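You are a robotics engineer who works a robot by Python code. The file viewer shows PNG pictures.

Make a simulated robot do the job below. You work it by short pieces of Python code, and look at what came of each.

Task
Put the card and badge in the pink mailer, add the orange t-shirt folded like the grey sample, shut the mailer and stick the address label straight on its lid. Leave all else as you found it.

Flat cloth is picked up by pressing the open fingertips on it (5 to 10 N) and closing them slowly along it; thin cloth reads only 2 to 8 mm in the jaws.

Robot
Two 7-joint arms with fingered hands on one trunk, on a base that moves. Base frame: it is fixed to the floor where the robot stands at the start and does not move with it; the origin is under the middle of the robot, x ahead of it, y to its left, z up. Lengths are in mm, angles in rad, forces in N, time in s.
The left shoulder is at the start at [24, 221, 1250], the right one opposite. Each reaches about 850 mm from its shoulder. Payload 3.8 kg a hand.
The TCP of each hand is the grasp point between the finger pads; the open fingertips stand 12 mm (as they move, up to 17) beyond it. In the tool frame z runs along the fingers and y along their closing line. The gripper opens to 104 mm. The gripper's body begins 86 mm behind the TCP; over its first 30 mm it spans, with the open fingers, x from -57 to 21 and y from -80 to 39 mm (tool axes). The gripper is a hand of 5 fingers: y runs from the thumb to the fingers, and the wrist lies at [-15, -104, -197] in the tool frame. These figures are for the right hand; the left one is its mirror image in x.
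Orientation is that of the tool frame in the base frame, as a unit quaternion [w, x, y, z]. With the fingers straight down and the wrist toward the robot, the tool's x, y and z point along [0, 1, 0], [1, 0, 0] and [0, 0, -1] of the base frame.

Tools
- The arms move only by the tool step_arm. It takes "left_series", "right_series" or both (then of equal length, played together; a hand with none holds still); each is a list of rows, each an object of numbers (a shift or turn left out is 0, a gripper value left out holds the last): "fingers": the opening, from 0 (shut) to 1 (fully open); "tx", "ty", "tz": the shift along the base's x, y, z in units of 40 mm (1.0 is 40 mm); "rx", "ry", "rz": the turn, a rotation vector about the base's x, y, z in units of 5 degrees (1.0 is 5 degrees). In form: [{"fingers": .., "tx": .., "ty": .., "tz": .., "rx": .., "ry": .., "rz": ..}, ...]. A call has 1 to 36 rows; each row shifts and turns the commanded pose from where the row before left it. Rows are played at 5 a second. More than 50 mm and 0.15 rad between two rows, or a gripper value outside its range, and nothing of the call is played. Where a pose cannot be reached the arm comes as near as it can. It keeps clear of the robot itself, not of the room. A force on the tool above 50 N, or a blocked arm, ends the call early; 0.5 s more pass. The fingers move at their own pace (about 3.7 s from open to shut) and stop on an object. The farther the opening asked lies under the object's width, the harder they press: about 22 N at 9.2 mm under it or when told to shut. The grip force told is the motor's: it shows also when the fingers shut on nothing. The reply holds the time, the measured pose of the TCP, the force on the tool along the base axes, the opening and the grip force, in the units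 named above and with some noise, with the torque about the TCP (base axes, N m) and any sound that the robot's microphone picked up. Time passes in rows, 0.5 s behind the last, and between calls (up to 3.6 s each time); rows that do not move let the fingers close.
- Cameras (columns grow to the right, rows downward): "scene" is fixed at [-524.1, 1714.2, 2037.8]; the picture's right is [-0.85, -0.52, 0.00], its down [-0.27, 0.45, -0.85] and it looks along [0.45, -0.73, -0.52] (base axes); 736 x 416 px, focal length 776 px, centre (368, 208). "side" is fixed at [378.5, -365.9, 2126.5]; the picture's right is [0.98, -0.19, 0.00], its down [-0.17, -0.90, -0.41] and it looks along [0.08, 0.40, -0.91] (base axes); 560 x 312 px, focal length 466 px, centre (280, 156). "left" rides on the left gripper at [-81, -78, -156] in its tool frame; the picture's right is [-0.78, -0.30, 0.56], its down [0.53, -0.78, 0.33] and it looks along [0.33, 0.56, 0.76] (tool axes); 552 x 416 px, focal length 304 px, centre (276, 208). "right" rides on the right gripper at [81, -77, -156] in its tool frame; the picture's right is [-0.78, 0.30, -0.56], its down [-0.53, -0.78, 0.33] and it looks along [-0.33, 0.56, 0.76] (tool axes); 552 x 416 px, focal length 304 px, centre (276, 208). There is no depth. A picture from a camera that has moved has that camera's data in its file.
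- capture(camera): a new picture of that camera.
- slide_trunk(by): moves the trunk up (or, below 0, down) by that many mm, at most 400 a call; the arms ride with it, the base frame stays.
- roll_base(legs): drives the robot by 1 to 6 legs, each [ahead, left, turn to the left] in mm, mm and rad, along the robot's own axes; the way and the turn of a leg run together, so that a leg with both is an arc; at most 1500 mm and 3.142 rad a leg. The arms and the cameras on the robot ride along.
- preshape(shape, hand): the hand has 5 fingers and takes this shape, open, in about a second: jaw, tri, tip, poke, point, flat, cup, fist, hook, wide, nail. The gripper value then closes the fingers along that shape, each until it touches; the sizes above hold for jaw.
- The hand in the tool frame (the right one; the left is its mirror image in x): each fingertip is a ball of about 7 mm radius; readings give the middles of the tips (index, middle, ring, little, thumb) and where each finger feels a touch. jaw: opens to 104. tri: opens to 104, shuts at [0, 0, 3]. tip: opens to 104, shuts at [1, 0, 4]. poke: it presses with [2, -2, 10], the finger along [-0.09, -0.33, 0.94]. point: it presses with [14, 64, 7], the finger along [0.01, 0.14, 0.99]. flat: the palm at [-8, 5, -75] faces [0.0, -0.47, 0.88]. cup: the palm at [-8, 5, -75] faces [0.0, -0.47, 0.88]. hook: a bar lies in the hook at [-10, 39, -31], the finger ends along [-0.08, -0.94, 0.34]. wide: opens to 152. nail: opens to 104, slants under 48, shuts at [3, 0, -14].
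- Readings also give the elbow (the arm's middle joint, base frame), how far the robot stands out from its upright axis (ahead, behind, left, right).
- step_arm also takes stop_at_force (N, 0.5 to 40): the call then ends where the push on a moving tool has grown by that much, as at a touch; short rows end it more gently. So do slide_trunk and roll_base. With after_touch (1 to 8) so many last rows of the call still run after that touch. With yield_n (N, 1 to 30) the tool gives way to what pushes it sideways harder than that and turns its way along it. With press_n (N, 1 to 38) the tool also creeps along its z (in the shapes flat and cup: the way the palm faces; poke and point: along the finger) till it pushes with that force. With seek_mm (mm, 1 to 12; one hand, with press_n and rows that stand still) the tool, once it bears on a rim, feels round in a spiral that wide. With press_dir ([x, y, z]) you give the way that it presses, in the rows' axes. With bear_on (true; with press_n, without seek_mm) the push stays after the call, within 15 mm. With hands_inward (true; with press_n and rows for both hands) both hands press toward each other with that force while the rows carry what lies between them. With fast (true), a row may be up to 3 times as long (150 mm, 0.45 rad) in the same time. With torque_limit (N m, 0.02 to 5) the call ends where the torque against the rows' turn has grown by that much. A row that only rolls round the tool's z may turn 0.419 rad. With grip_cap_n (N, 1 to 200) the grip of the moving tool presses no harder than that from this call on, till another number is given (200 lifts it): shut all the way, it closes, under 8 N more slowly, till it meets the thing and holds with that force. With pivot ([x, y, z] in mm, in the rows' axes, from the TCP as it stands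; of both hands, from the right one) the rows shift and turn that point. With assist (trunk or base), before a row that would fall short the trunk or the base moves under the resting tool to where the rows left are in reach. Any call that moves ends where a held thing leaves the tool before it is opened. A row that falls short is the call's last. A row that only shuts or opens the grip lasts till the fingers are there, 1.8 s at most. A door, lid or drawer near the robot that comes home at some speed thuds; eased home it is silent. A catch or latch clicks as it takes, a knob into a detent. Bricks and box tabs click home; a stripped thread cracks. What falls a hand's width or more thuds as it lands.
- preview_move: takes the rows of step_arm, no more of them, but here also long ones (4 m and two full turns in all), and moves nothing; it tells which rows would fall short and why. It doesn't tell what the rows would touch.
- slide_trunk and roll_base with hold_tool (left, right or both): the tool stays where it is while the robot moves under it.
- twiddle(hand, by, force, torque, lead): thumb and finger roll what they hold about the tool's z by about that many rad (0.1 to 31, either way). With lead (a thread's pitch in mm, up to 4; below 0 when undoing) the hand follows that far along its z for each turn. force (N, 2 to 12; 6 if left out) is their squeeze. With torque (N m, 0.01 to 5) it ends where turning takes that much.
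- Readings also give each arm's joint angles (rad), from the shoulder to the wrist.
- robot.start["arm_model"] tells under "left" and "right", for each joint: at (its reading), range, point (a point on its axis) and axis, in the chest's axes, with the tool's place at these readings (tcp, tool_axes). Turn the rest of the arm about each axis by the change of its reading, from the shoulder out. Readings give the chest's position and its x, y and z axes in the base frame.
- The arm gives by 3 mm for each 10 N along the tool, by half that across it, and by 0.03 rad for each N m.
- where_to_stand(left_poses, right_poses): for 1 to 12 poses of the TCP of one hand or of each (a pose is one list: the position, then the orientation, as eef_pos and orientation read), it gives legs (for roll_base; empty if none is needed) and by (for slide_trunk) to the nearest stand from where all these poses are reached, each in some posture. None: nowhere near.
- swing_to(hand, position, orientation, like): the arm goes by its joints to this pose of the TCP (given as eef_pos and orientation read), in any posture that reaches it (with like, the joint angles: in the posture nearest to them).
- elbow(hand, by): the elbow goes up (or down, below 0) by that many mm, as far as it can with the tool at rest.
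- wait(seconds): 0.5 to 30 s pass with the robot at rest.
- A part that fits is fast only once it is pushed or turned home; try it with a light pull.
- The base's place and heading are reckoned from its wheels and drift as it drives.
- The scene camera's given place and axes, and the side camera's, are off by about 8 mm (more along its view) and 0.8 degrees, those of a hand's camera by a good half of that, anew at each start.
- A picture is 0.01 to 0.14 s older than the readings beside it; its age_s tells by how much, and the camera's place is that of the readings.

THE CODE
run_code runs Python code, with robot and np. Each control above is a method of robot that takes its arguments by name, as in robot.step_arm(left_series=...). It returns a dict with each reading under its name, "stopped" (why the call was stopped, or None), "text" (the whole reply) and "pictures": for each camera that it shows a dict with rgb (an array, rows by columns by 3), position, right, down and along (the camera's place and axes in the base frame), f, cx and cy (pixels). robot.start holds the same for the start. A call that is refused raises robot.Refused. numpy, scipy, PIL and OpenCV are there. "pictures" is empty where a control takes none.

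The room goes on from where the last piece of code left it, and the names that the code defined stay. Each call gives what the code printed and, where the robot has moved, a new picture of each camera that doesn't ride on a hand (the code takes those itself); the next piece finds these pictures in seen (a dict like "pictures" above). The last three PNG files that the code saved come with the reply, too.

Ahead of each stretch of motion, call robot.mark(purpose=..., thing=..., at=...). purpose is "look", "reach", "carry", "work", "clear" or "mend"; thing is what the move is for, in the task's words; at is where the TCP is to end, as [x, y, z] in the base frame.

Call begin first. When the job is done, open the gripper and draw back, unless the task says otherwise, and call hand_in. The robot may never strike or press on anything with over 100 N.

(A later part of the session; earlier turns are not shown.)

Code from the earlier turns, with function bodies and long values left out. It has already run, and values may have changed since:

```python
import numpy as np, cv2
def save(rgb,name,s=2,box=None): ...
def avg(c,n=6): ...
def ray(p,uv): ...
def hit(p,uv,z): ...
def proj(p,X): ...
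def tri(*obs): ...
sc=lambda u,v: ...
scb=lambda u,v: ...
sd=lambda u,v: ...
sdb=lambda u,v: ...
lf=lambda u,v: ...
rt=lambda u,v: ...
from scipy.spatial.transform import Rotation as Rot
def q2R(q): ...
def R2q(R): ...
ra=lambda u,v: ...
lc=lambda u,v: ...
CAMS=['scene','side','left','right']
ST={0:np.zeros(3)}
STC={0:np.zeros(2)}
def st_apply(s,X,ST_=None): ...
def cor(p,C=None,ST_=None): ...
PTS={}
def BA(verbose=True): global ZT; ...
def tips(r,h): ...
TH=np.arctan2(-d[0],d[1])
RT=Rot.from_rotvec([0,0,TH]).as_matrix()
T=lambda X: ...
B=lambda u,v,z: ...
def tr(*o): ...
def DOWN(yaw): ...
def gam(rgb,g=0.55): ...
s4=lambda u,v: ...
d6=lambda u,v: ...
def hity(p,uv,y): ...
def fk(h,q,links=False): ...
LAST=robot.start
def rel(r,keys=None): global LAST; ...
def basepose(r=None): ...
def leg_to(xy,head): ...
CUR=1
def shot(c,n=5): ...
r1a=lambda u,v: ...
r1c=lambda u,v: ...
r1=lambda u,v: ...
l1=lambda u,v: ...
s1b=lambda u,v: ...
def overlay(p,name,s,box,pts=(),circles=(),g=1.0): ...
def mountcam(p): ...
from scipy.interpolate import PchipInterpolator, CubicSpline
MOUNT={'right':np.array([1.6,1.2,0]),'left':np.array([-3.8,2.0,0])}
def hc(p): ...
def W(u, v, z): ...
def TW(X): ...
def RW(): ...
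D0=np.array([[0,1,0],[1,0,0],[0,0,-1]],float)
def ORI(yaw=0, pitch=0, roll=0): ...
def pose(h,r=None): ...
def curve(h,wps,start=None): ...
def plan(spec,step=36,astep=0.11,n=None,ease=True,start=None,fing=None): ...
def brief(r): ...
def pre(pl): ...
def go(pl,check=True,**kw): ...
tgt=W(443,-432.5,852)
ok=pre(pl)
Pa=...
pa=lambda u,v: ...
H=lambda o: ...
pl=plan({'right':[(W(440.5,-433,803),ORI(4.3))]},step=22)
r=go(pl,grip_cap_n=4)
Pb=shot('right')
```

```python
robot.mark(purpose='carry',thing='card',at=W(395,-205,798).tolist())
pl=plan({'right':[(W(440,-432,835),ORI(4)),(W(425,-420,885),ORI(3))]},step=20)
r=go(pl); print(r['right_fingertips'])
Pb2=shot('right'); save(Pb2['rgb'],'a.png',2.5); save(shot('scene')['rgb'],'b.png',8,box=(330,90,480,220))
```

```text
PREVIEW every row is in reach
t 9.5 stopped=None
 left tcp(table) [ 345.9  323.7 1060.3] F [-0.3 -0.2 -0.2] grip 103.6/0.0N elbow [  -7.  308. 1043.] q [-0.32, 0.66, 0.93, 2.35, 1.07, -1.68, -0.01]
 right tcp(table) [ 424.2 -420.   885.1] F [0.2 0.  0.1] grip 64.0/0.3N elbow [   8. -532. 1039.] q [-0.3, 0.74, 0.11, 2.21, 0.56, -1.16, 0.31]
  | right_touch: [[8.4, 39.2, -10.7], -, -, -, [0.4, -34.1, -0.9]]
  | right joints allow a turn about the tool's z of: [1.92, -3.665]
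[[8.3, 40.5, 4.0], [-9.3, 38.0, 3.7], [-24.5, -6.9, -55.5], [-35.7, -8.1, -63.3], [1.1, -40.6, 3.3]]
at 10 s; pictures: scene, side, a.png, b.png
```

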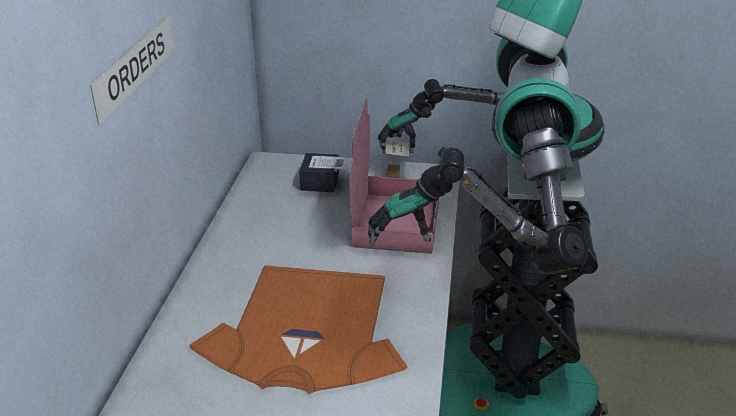

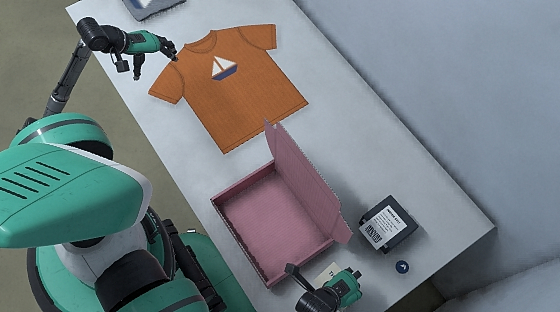

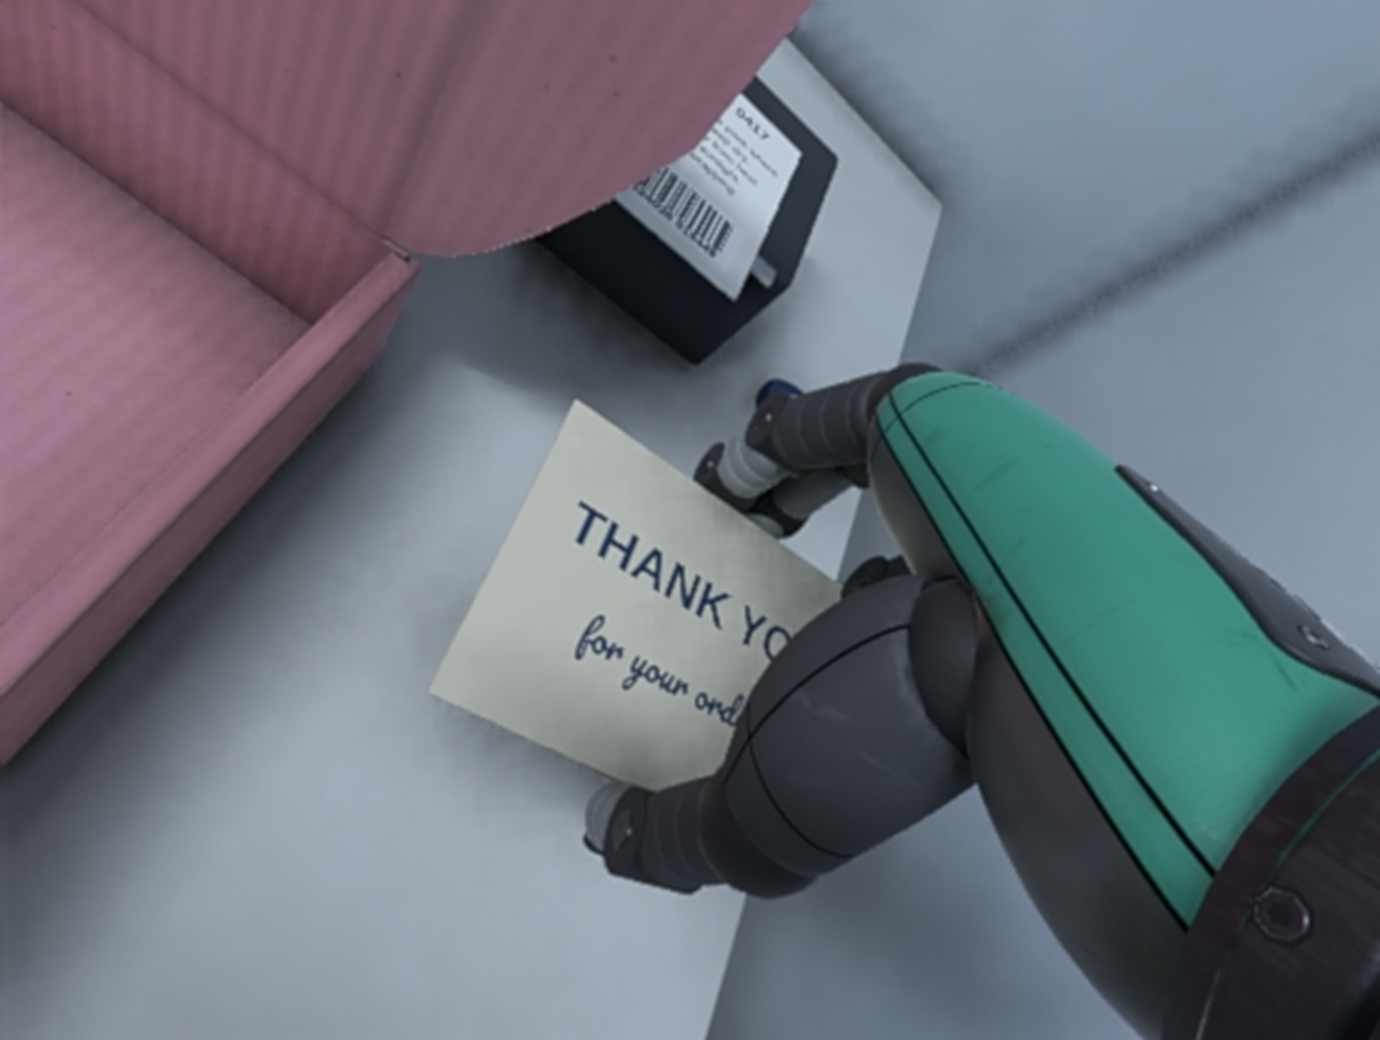

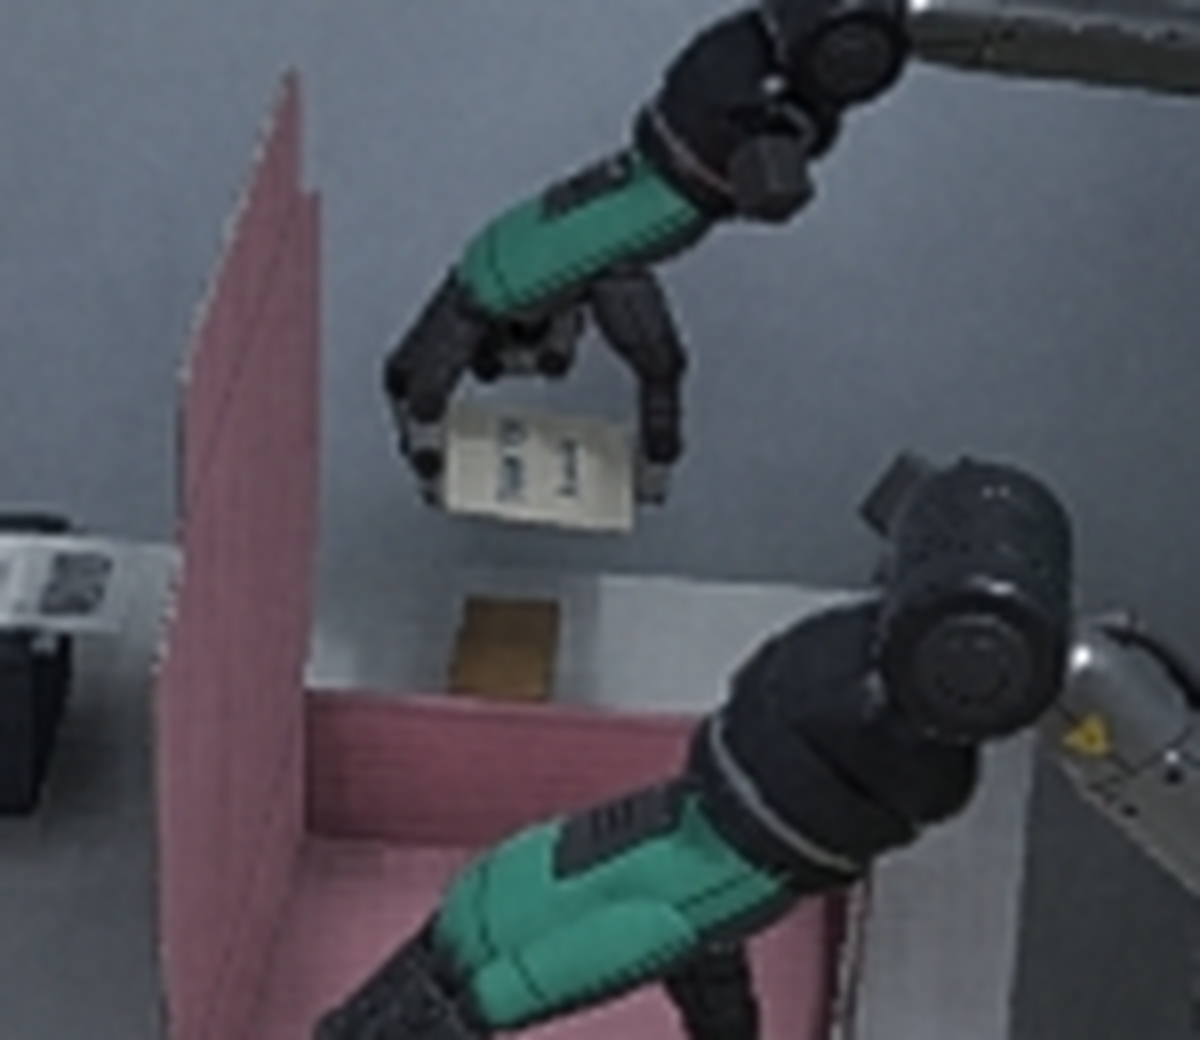

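```python
pl=plan({'right':[(W(410,-330,892),ORI(2)),(W(400,-222,875),ORI(0)),(W(400,-208,830),ORI(0)),(W(400,-208,798),ORI(0))]},step=26)
pl['right_series'].append({'fingers':88/104})
r=go(pl)
Pb3=shot('right'); save(Pb3['rgb'],'a.png',2.5)
```

```text
PREVIEW every row is in reach
t 13.4 stopped=None
 left tcp(table) [ 346.   323.7 1060.3] F [-0.5 -0.3 -0.1] grip 103.6/0.0N elbow [  -7.  308. 1043.] q [-0.32, 0.66, 0.93, 2.35, 1.07, -1.68, -0.01]
 right tcp(table) [ 400.1 -208.3  797.7] F [0.1 0.2 0.1] grip 86.1/0.0N elbow [  35. -423.  971.] q [-0.11, 0.37, -0.57, 2.07, -0.19, -1.23, 0.71]
  | right joints allow a turn about the tool's z of: [0.873, -4.189]
at 13 s; pictures: scene, side, a.png
```

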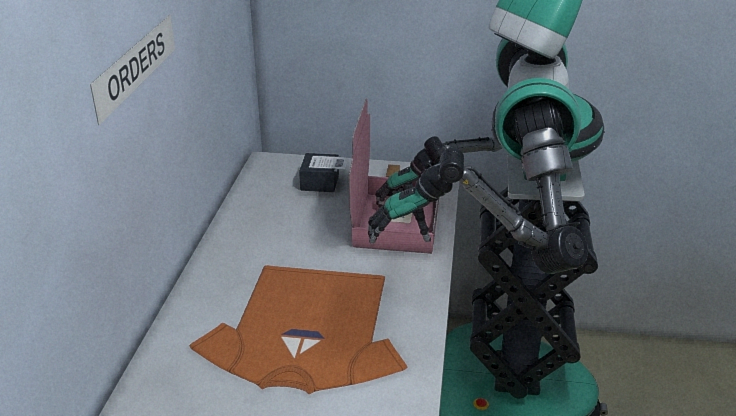

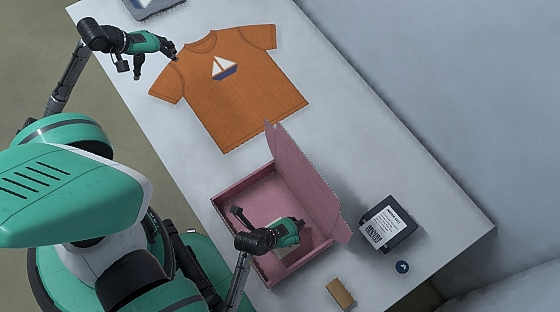

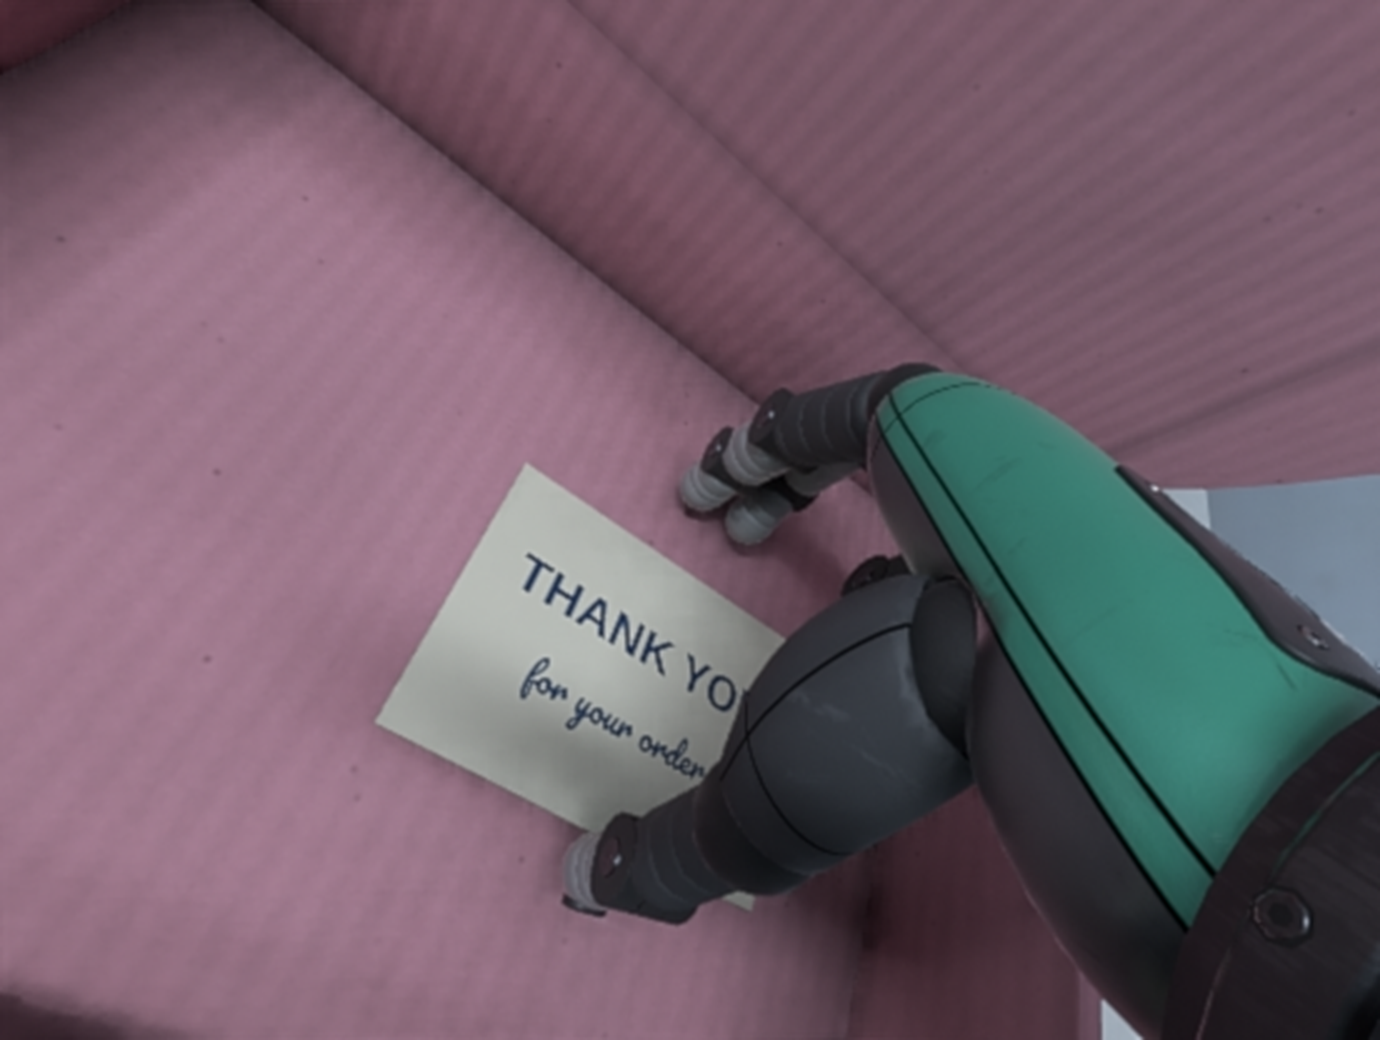

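```python
robot.mark(purpose='clear',thing='card',at=W(398,-235,885).tolist())
go(plan({'right':[(W(400,-210,845),ORI(0)),(W(398,-235,885),ORI(0))]},step=30))
robot.mark(purpose='reach',thing='badge',at=W(633,-473.5,786).tolist())
rel(robot.preshape(shape='nail',hand='right'))
pl=plan({'right':[(W(410,-400,895),ORI(8)),(W(500,-468,885),ORI(16)),(W(610,-474,855),ORI(18)),(W(633,-474,822),ORI(18))]},step=36,fing={'right':[(0,47/104)]})
r=go(pl); print(r['right_fingertips'])
Pc=shot('right'); save(Pc['rgb'],'a.png',2.5)
```

```text
PREVIEW every row is in reach
t 14.9 stopped=None
 left tcp(table) [ 346.   323.8 1060.3] F [-0.4 -0.2 -0.1] grip 103.6/0.0N elbow [  -6.  308. 1042.] q [-0.32, 0.66, 0.93, 2.35, 1.07, -1.68, -0.01]
 right tcp(table) [ 398.2 -234.5  885.2] F [0.1 0.2 0.1] grip 86.4/0.0N elbow [  47. -441.  977.] q [-0.07, 0.42, -0.48, 2.32, -0.05, -1.46, 0.63]
  | right joints allow a turn about the tool's z of: [1.222, -4.363]
PREVIEW every row is in reach
t 19.2 stopped=None
 left tcp(table) [ 345.9  323.7 1060.3] F [-0.5 -0.4  0. ] grip 103.6/0.0N elbow [  -6.  308. 1042.] q [-0.32, 0.66, 0.93, 2.35, 1.07, -1.68, -0.01]
 right tcp(table) [ 633.  -474.7  822. ] F [ 0.5 -0.2  0.2] grip 45.1/0.1N elbow [ 214. -484. 1056.] q [0.63, 0.57, -0.32, 1.03, 0.92, -0.94, -0.46]
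  | right joints allow a turn about the tool's z of: [1.92, -0.524]
[[0.1, 31.0, -14.1], [-9.3, -3.1, -46.5], [-25.4, -6.5, -54.8], [-37.3, -7.8, -62.2], [1.1, -31.5, -13.5]]
at 19 s; pictures: scene, side, a.png
```

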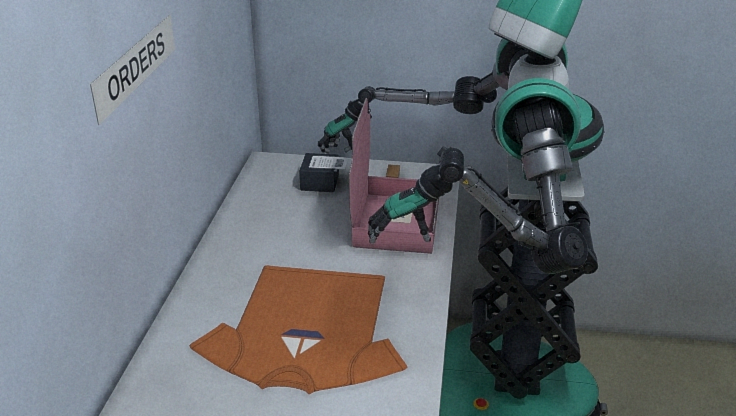

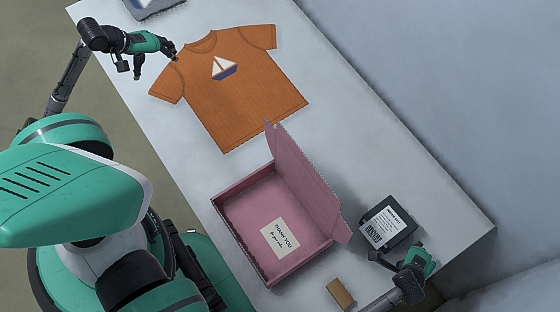

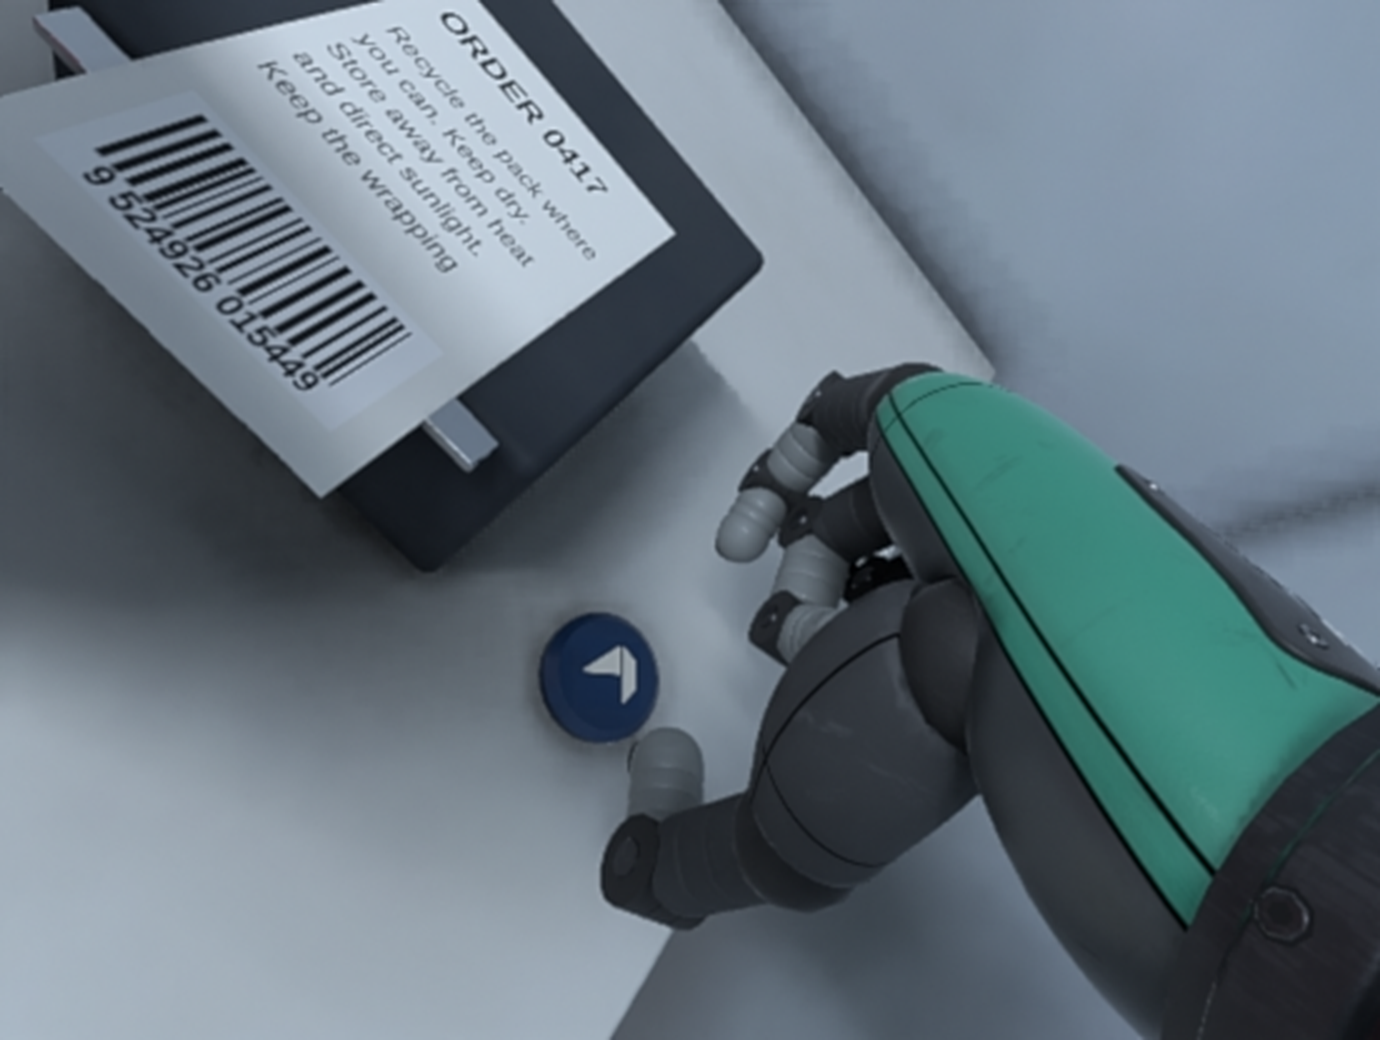

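```python
pc=lambda u,v:(Pc,(u/2.5,v/2.5))
t=tips(LAST,'right'); print([ (proj(hc(Pc),x)*2.5).round() for x in t[[0,4]]], 'tips',TW(t[0]),TW(t[4]),TW((t[0]+t[4])/2))
for z in(781,784,787): 
    print(z,TW(hit(*H(pc(599,677)),z)),[TW(hit(*H(pc(*uv)),z)) for uv in((540,677),(658,677),(599,612),(599,742))])
print(TW(tri(H(pc(599,677)),H(r1a(1121,262)))[0]),TW(tri(H(pc(599,677)),H((Pb,(883/2.5,339/2.5))))[0]))
for n,a,b in(('lNR',pc(322,499),pa(757,257)),('lFR',pc(677,235),pa(829,104)),('pNRb',pc(428,574),pa(709,341))):
    X,e=tri(H(a),H(b)); print(n,TW(X),e,TW(hit(*H(a),PTS[n][2]-1)))
overlay(Pc,'a.png',6,(190,170,380,380),circles=[(hc(Pc),x,7,'red') for x in t])
```

```text
[array([747., 534.]), array([667., 765.])] tips [ 662.6 -465.2  835.9] [ 602.8 -483.3  835.7] [ 632.7 -474.3  835.8]
781 [ 632.2 -473.3  781. ] [array([ 619.3, -460.5,  781. ]), array([ 646.4, -487.4,  781. ]), array([ 646.5, -460.4,  781. ]), array([ 618.7, -485.3,  781. ])]
784 [ 630.7 -472.5  784. ] [array([ 618. , -459.9,  784. ]), array([ 644.7, -486.4,  784. ]), array([ 644.8, -459.9,  784. ]), array([ 617.4, -484.4,  784. ])]
787 [ 629.2 -471.8  787. ] [array([ 616.7, -459.4,  787. ]), array([ 643. , -485.4,  787. ]), array([ 643.1, -459.3,  787. ]), array([ 616.1, -483.5,  787. ])]
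[ 631.2 -472.3  783.7] [ 631.4 -472.4  782.9]
lNR [ 582.7 -401.1  852.9] [0.2 0.2] [ 582.1 -401.5  854. ]
lFR [ 694.9 -396.4  854. ] [0.7 0.7] [ 691.2 -397.5  856.3]
pNRb [ 616.2 -419.5  781.7] [0. 0.] [ 617.  -419.4  779.7]
at 19 s; pictures: a.png
```

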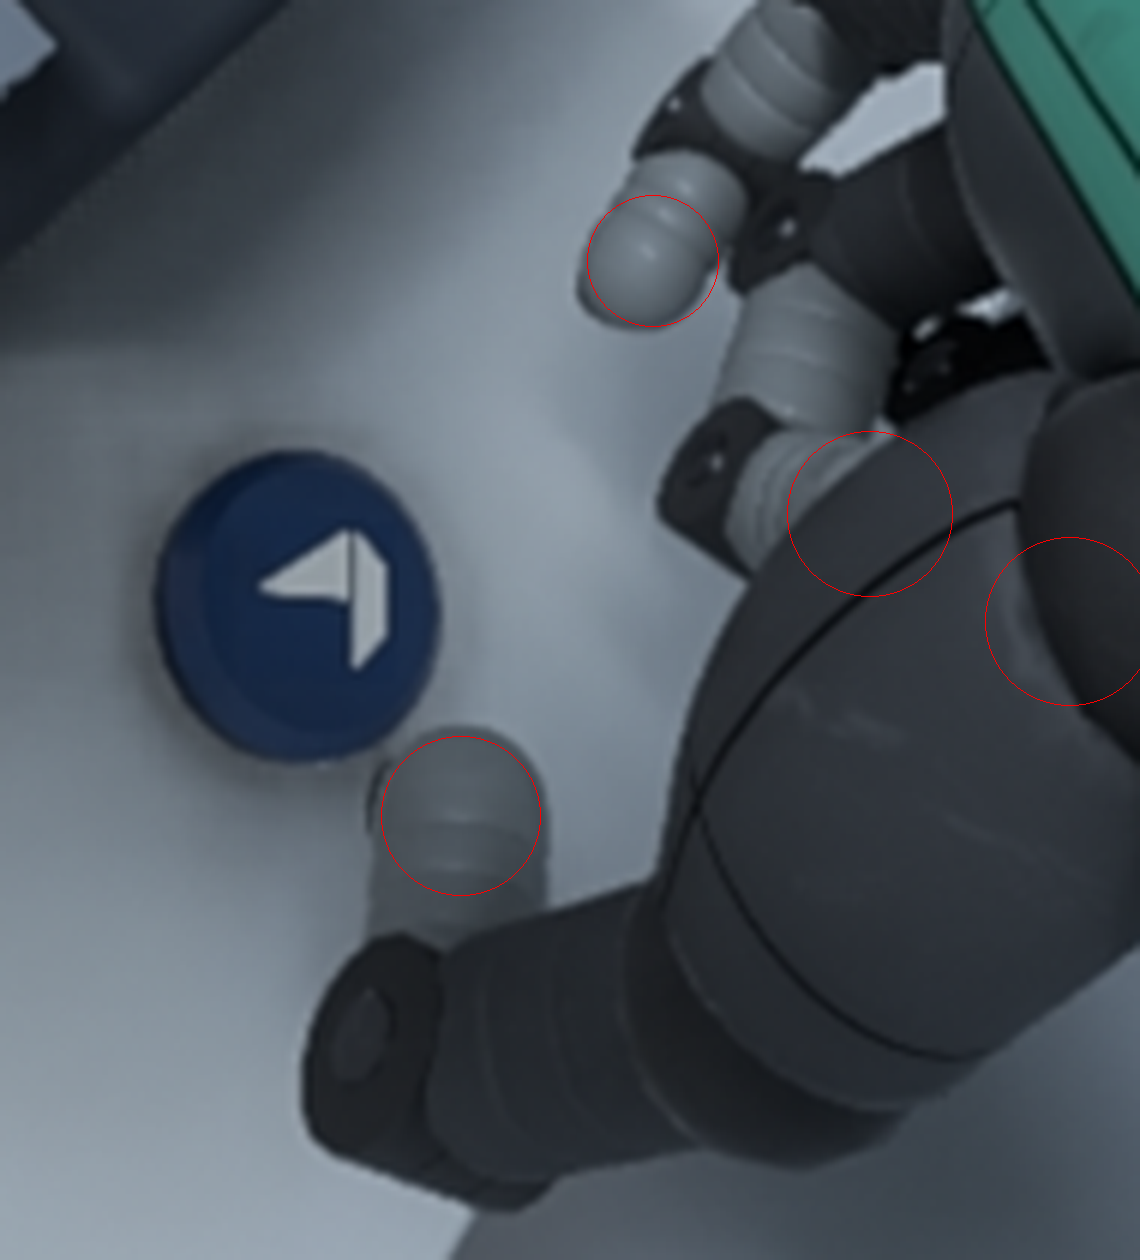

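```python
pl=plan({'right':[(W(631.6,-473,779),ORI(18))]},step=18)
go(pl)
r=go({'right_series':[{}]*5},check=False,press_n=3)
```

```text
PREVIEW every row is in reach
t 20.4 stopped=None
 left tcp(table) [ 346.   323.7 1060.3] F [-0.4 -0.5 -0.1] grip 103.6/0.1N elbow [  -6.  308. 1042.] q [-0.32, 0.66, 0.93, 2.35, 1.07, -1.68, -0.01]
 right tcp(table) [ 631.7 -472.9  778.9] F [ 0.1 -0.  -0.1] grip 45.1/0.0N elbow [ 219. -470. 1050.] q [0.63, 0.52, -0.33, 0.89, 0.94, -0.84, -0.56]
  | right joints allow a turn about the tool's z of: [1.745, -0.349]
t 21.7 stopped=None
 left tcp(table) [ 346.1  323.7 1060.3] F [-0.5 -0.6  0.2] grip 103.6/0.0N elbow [  -6.  308. 1042.] q [-0.32, 0.66, 0.93, 2.35, 1.07, -1.68, -0.01]
 right tcp(table) [ 632.  -472.7  773.5] F [ 0.5 -0.2  0.2] grip 45.1/0.1N elbow [ 221. -468. 1050.] q [0.64, 0.51, -0.33, 0.87, 0.95, -0.83, -0.58]
  | left_mean force: [-0.21, -0.66, 0.01]
  | right_mean force: [0.02, -0.03, 0.21]
  | right joints allow a turn about the tool's z of: [1.745, -0.349]
at 22 s; pictures: scene, side
```

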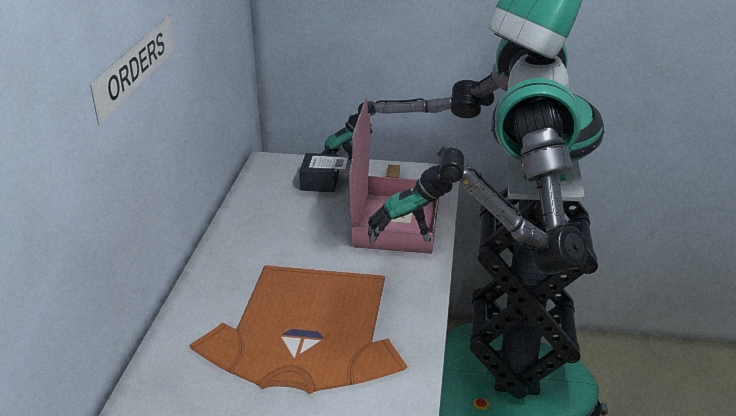

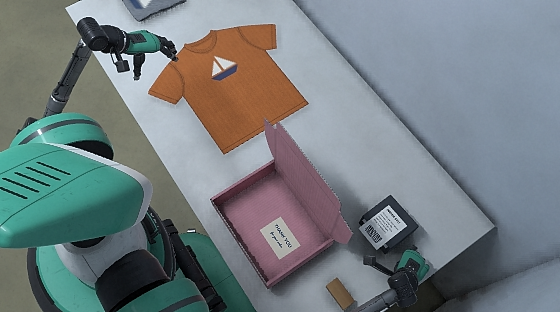

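```python
r=go({'right_series':[{}]*6},check=False,press_n=3); print(r['right_fingertips'])
Pd=shot('right'); save(Pd['rgb'],'a.png',2.5)
```

```text
t 23.1 stopped=None
 left tcp(table) [ 345.7  323.9 1060.2] F [-0.4 -0.6 -0.1] grip 103.6/0.1N elbow [  -6.  308. 1042.] q [-0.32, 0.66, 0.93, 2.35, 1.07, -1.68, -0.01]
 right tcp(table) [ 632.2 -472.7  770.6] F [ 0.5 -0.   3.6] grip 46.9/0.0N elbow [ 223. -466. 1050.] q [0.65, 0.5, -0.33, 0.85, 0.95, -0.82, -0.6]
  | left_mean force: [-0.21, -0.7, -0.01]
  | right_mean force: [0.37, 0.05, 1.75]
  | right_touch: [[3.8, 28.2, -6.1], -, -, -, [-2.1, -26.2, -6.4]]
  | right joints allow a turn about the tool's z of: [1.745, -0.349]
[[0.1, 31.0, -14.1], [-9.3, -3.1, -46.5], [-25.4, -6.5, -54.8], [-37.3, -7.8, -62.2], [1.1, -31.5, -13.5]]
at 23 s; pictures: scene, side, a.png
```

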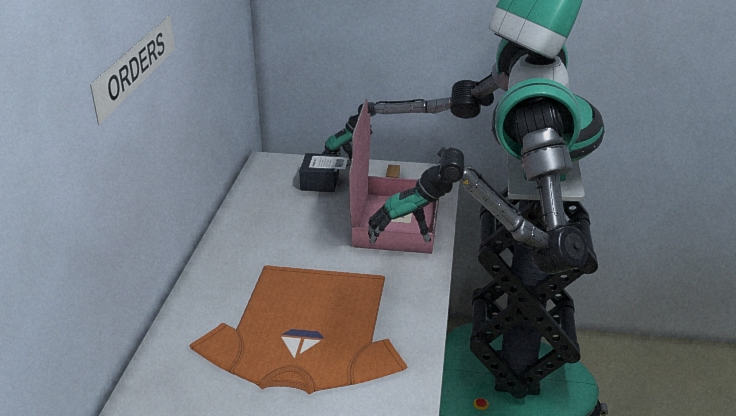

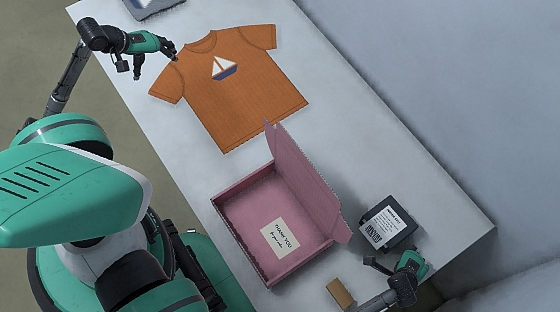

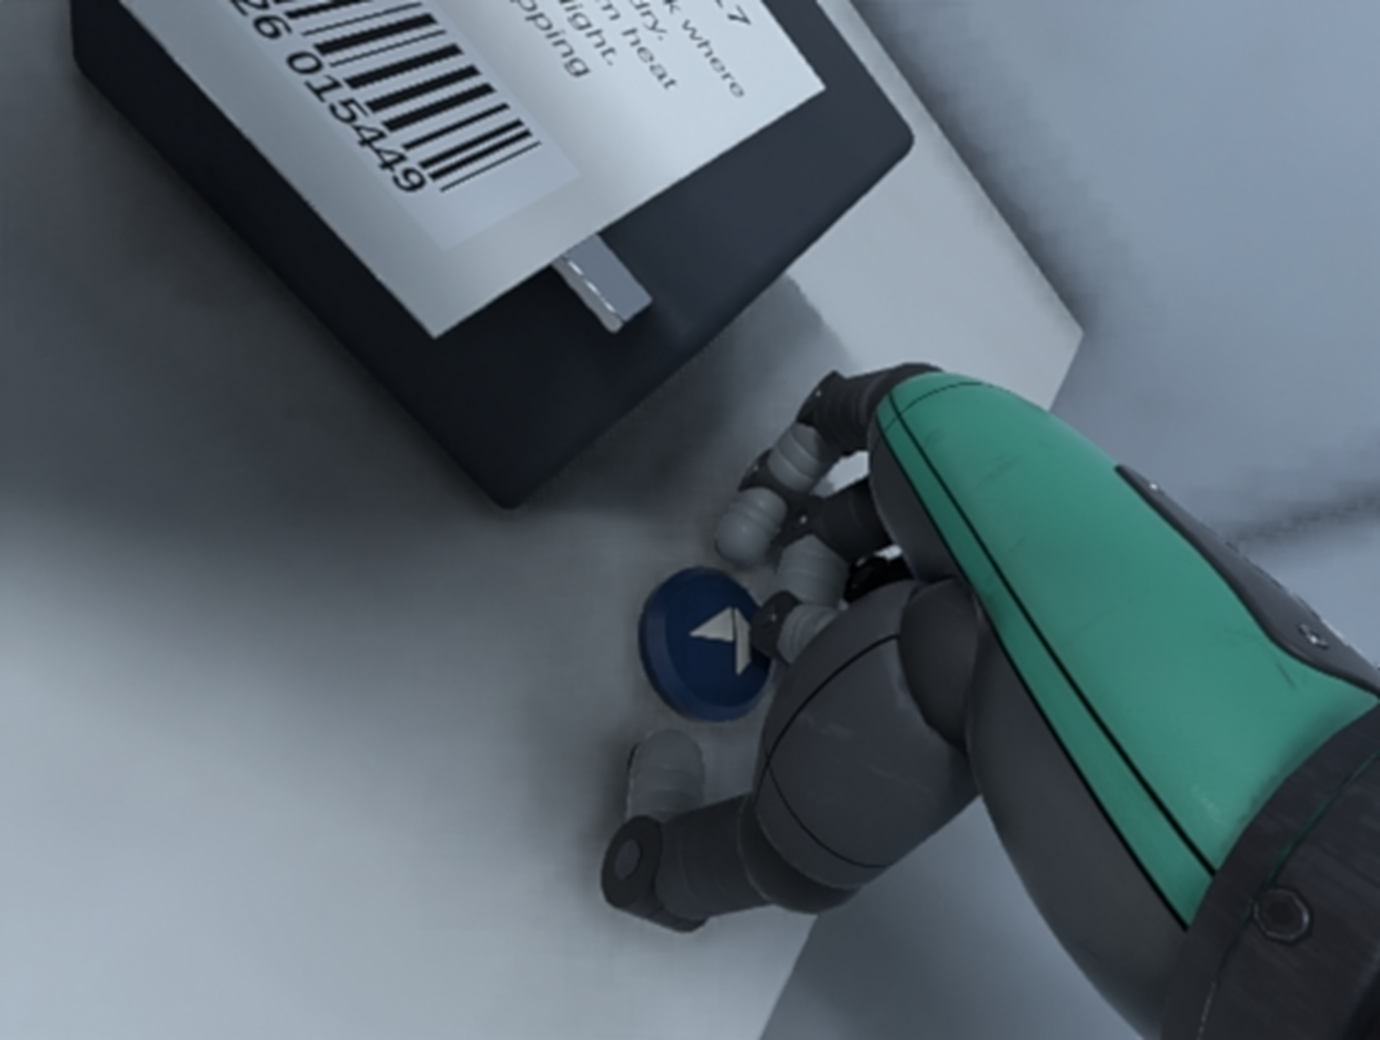

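```python
r=go({'right_series':[{'fingers':0},{},{},{}]},check=False,press_n=3,grip_cap_n=5); print(r['right_fingertips'])
if r['right_grip_width']>20:
    robot.mark(purpose='carry',thing='badge',at=W(400,-110,778).tolist())
    r=go({'right_series':[{'tz':0.2}]*4},check=False)
Pe=shot('right'); save(Pe['rgb'],'a.png',2.5)
```

```text
t 25.0 stopped=None
 left tcp(table) [ 345.7  323.8 1060.3] F [-0.5 -0.6 -0.1] grip 103.6/0.0N elbow [  -6.  308. 1042.] q [-0.32, 0.66, 0.93, 2.35, 1.07, -1.68, -0.01]
 right tcp(table) [ 631.8 -472.6  769.7] F [-0.6 -0.1  3.4] grip 32.5/4.8N elbow [ 222. -466. 1050.] q [0.64, 0.5, -0.33, 0.85, 0.95, -0.82, -0.6]
  | left_mean force: [-0.21, -0.72, -0.1]
  | right_mean force: [-0.22, -0.22, 2.93]
  | right_touch: [[-0.6, 18.2, -9.7], -, -, -, [1.3, -18.5, -11.1]]
  | right joints allow a turn about the tool's z of: [1.745, -0.349]
[[2.4, 22.4, -14.4], [-8.8, -2.1, -55.7], [-24.7, -7.5, -63.2], [-36.7, -7.4, -68.0], [2.0, -25.1, -15.1]]
t 26.2 stopped=None
 left tcp(table) [ 346.   323.7 1060.4] F [-0.4 -0.6 -0.1] grip 103.6/0.1N elbow [  -6.  308. 1042.] q [-0.32, 0.66, 0.93, 2.35, 1.07, -1.68, -0.01]
 right tcp(table) [ 631.8 -472.3  799.9] F [ 0.1 -0.1  0. ] grip 31.8/5.5N elbow [ 214. -478. 1051.] q [0.62, 0.55, -0.32, 0.98, 0.92, -0.89, -0.51]
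  | right_touch: [[-0.9, 17.8, -9.1], -, -, -, [-0.1, -18.6, -9.8]]
  | right joints allow a turn about the tool's z of: [1.92, -0.524]
at 26 s; pictures: scene, side, a.png
```

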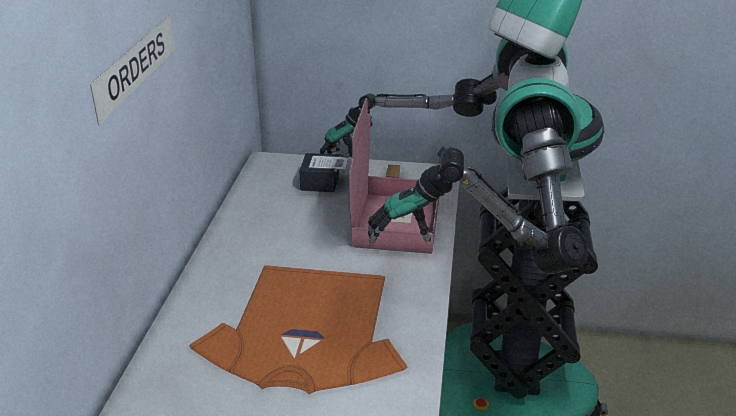

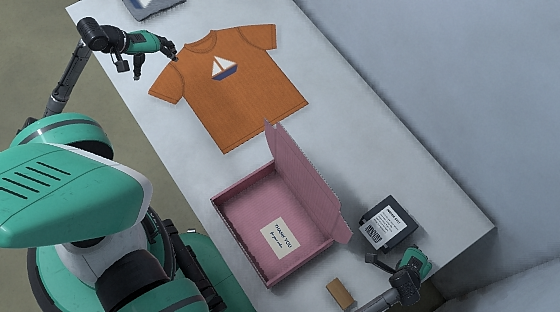

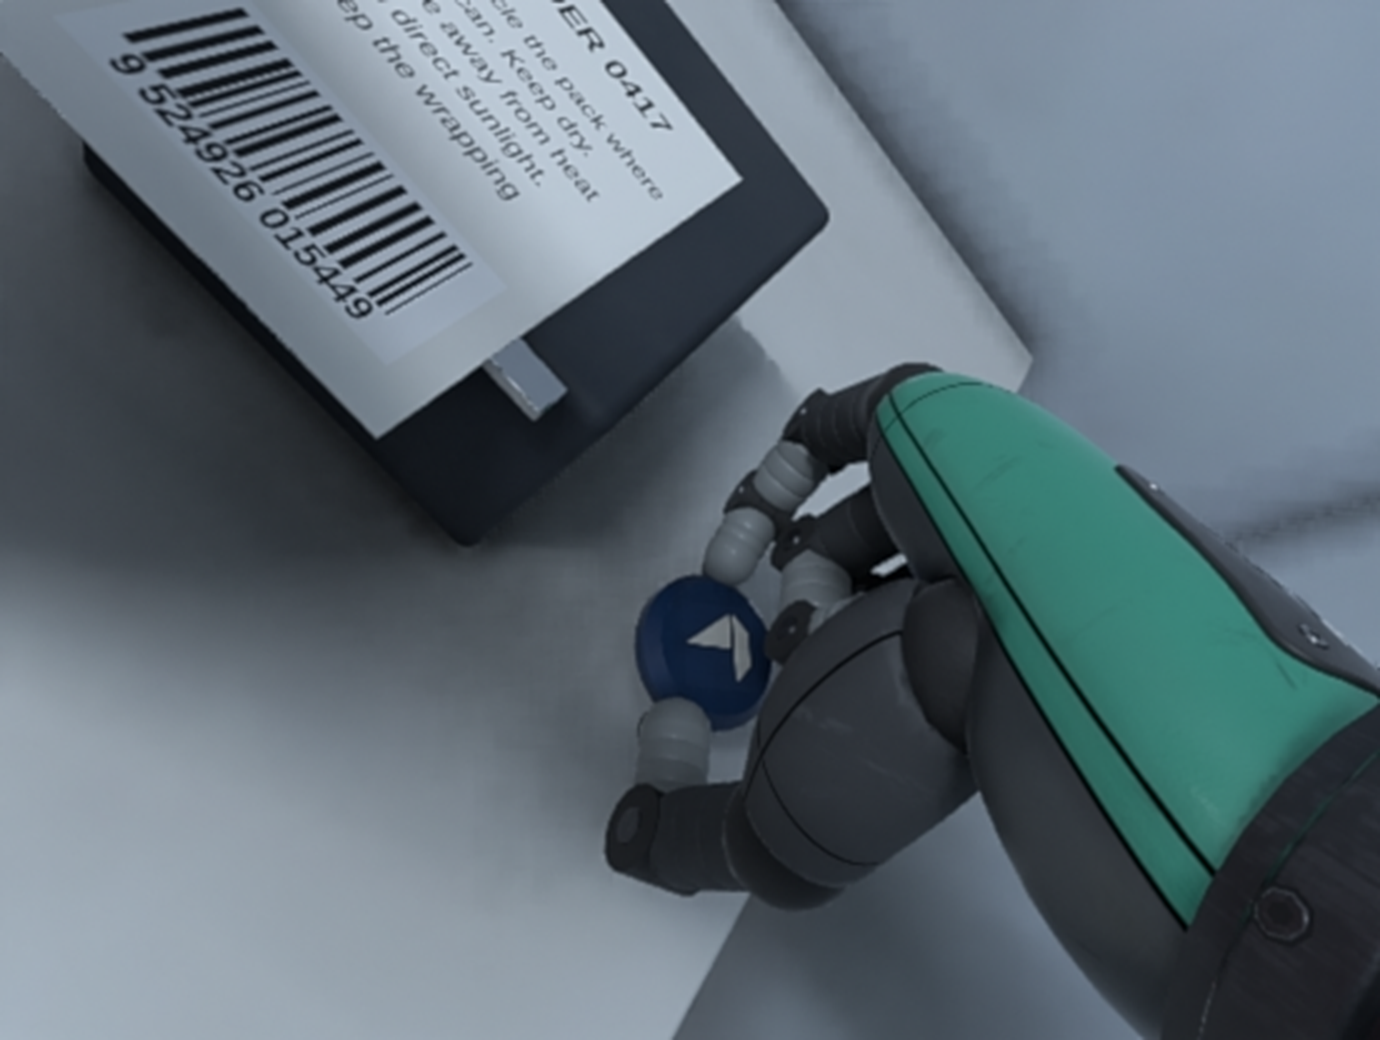

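```python
pl=plan({'right':[(W(600,-472,850),ORI(18)),(W(490,-462,880),ORI(18)),(W(415,-380,885),ORI(18)),(W(402,-170,865),ORI(18)),(W(402,-116,820),ORI(18)),(W(402,-114,779),ORI(18))]},step=32)
pl['right_series'].append({'fingers':46/104})
print(len(pl['right_series']))
r=go(pl)
Pf=shot('right'); save(Pf['rgb'],'a.png',2.5)
```

```text
22
PREVIEW every row is in reach
t 31.9 stopped=None
 left tcp(table) [ 346.   323.7 1060.2] F [-0.3 -0.3 -0.2] grip 103.6/0.1N elbow [  -6.  308. 1042.] q [-0.32, 0.66, 0.93, 2.35, 1.07, -1.68, -0.01]
 right tcp(table) [ 401.5 -114.1  779.5] F [ 0.2 -0.4  0.3] grip 46.9/0.0N elbow [  71. -391.  962.] q [0.03, 0.27, -0.74, 1.9, -0.11, -1.13, 0.52]
  | right joints allow a turn about the tool's z of: [0.524, -3.84]
at 32 s; pictures: scene, side, a.png
```

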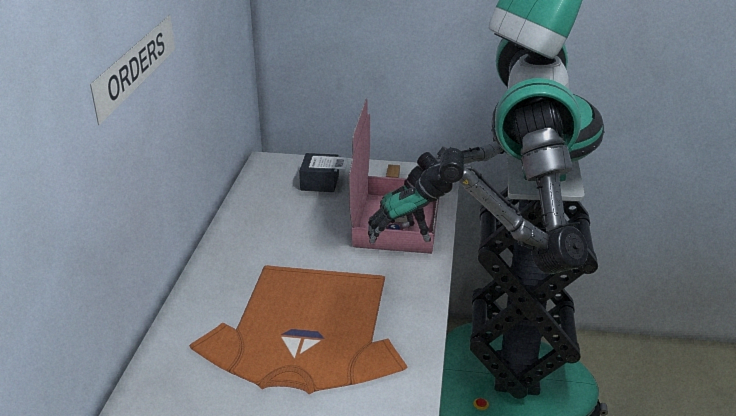

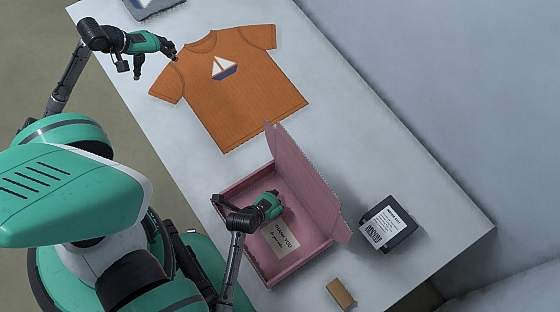

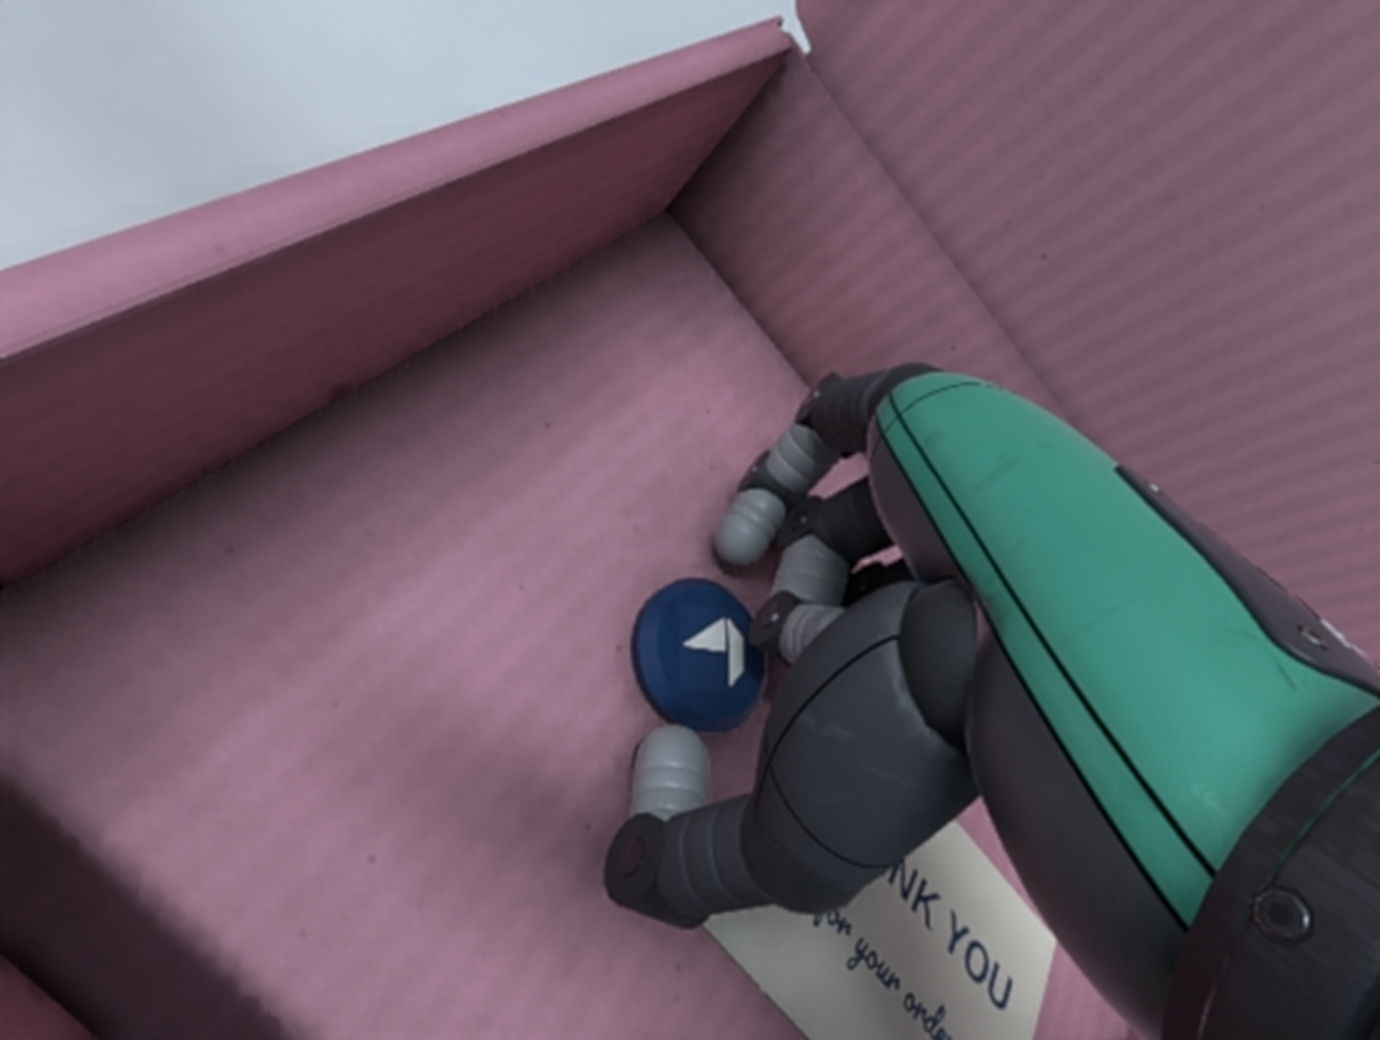

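```python
robot.mark(purpose='clear',thing='badge',at=W(400,-200,940).tolist())
pl=plan({'right':[(W(402,-116,840),ORI(16)),(W(400,-200,940),ORI(8))],
         'left':[(W(355,340,1040),ORI(14)),(W(375,385,985),ORI(42))]},step=36)
r=go(pl)
leg=leg_to(W(40,310,0)[:2],TH-ST[CUR][2]); print(leg)
robot.mark(purpose='reach',thing='orange t-shirt',at=W(412,218,940).tolist())
r=rel(robot.roll_base(legs=[leg])); 
# new station starts from the old one's correction
old=CUR; c_new=basepose()[0]; X,_=st_apply(old,np.r_[c_new,0]); CUR=2; STC[2]=c_new; ST[2]=np.r_[X[:2]-c_new,ST[old][2]]
brief(r); print(TW(np.r_[basepose()[0],0]),np.degrees(basepose()[1]))
P2={c:shot(c) for c in CAMS}
save(P2['left']['rgb'],'a.png',3); save(P2['right']['rgb'],'b.png',2.5)
```

```text
PREVIEW every row is in reach
t 34.2 stopped=None
 left tcp(table) [375.3 385.2 985. ] F [-0.3 -0.3 -0.7] grip 103.6/0.1N elbow [  -1.  291. 1026.] q [-0.3, 0.61, 0.66, 2.24, 0.45, -1.6, 0.57]
 right tcp(table) [ 400.2 -200.   939.8] F [ 0.1  0.2 -0.2] grip 46.9/0.1N elbow [  83. -411.  968.] q [0.06, 0.32, -0.51, 2.37, 0.01, -1.64, 0.48]
  | left joints allow a turn about the tool's z of: [3.84, -0.698]
  | right joints allow a turn about the tool's z of: [0.873, -4.189]
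[11.172855753672971, 419.53970350357463, 0.0011310919275320797]
t 37.4 stopped=None
 left tcp(table) [388.9 790.9 985.7] F [-0.4 -1.1 -0.1] grip 103.6/0.0N elbow [  13.  700. 1026.] q [-0.3, 0.61, 0.66, 2.24, 0.45, -1.6, 0.57]
 right tcp(table) [412.9 205.9 939.4] F [0.1 0.3 0.3] grip 46.9/0.0N elbow [ 96.  -4. 968.] q [0.06, 0.32, -0.51, 2.37, 0.01, -1.64, 0.47]
[ 39.6 296.9   0. ] 23.892340056955327
at 37 s; pictures: scene, side, a.png, b.png
```

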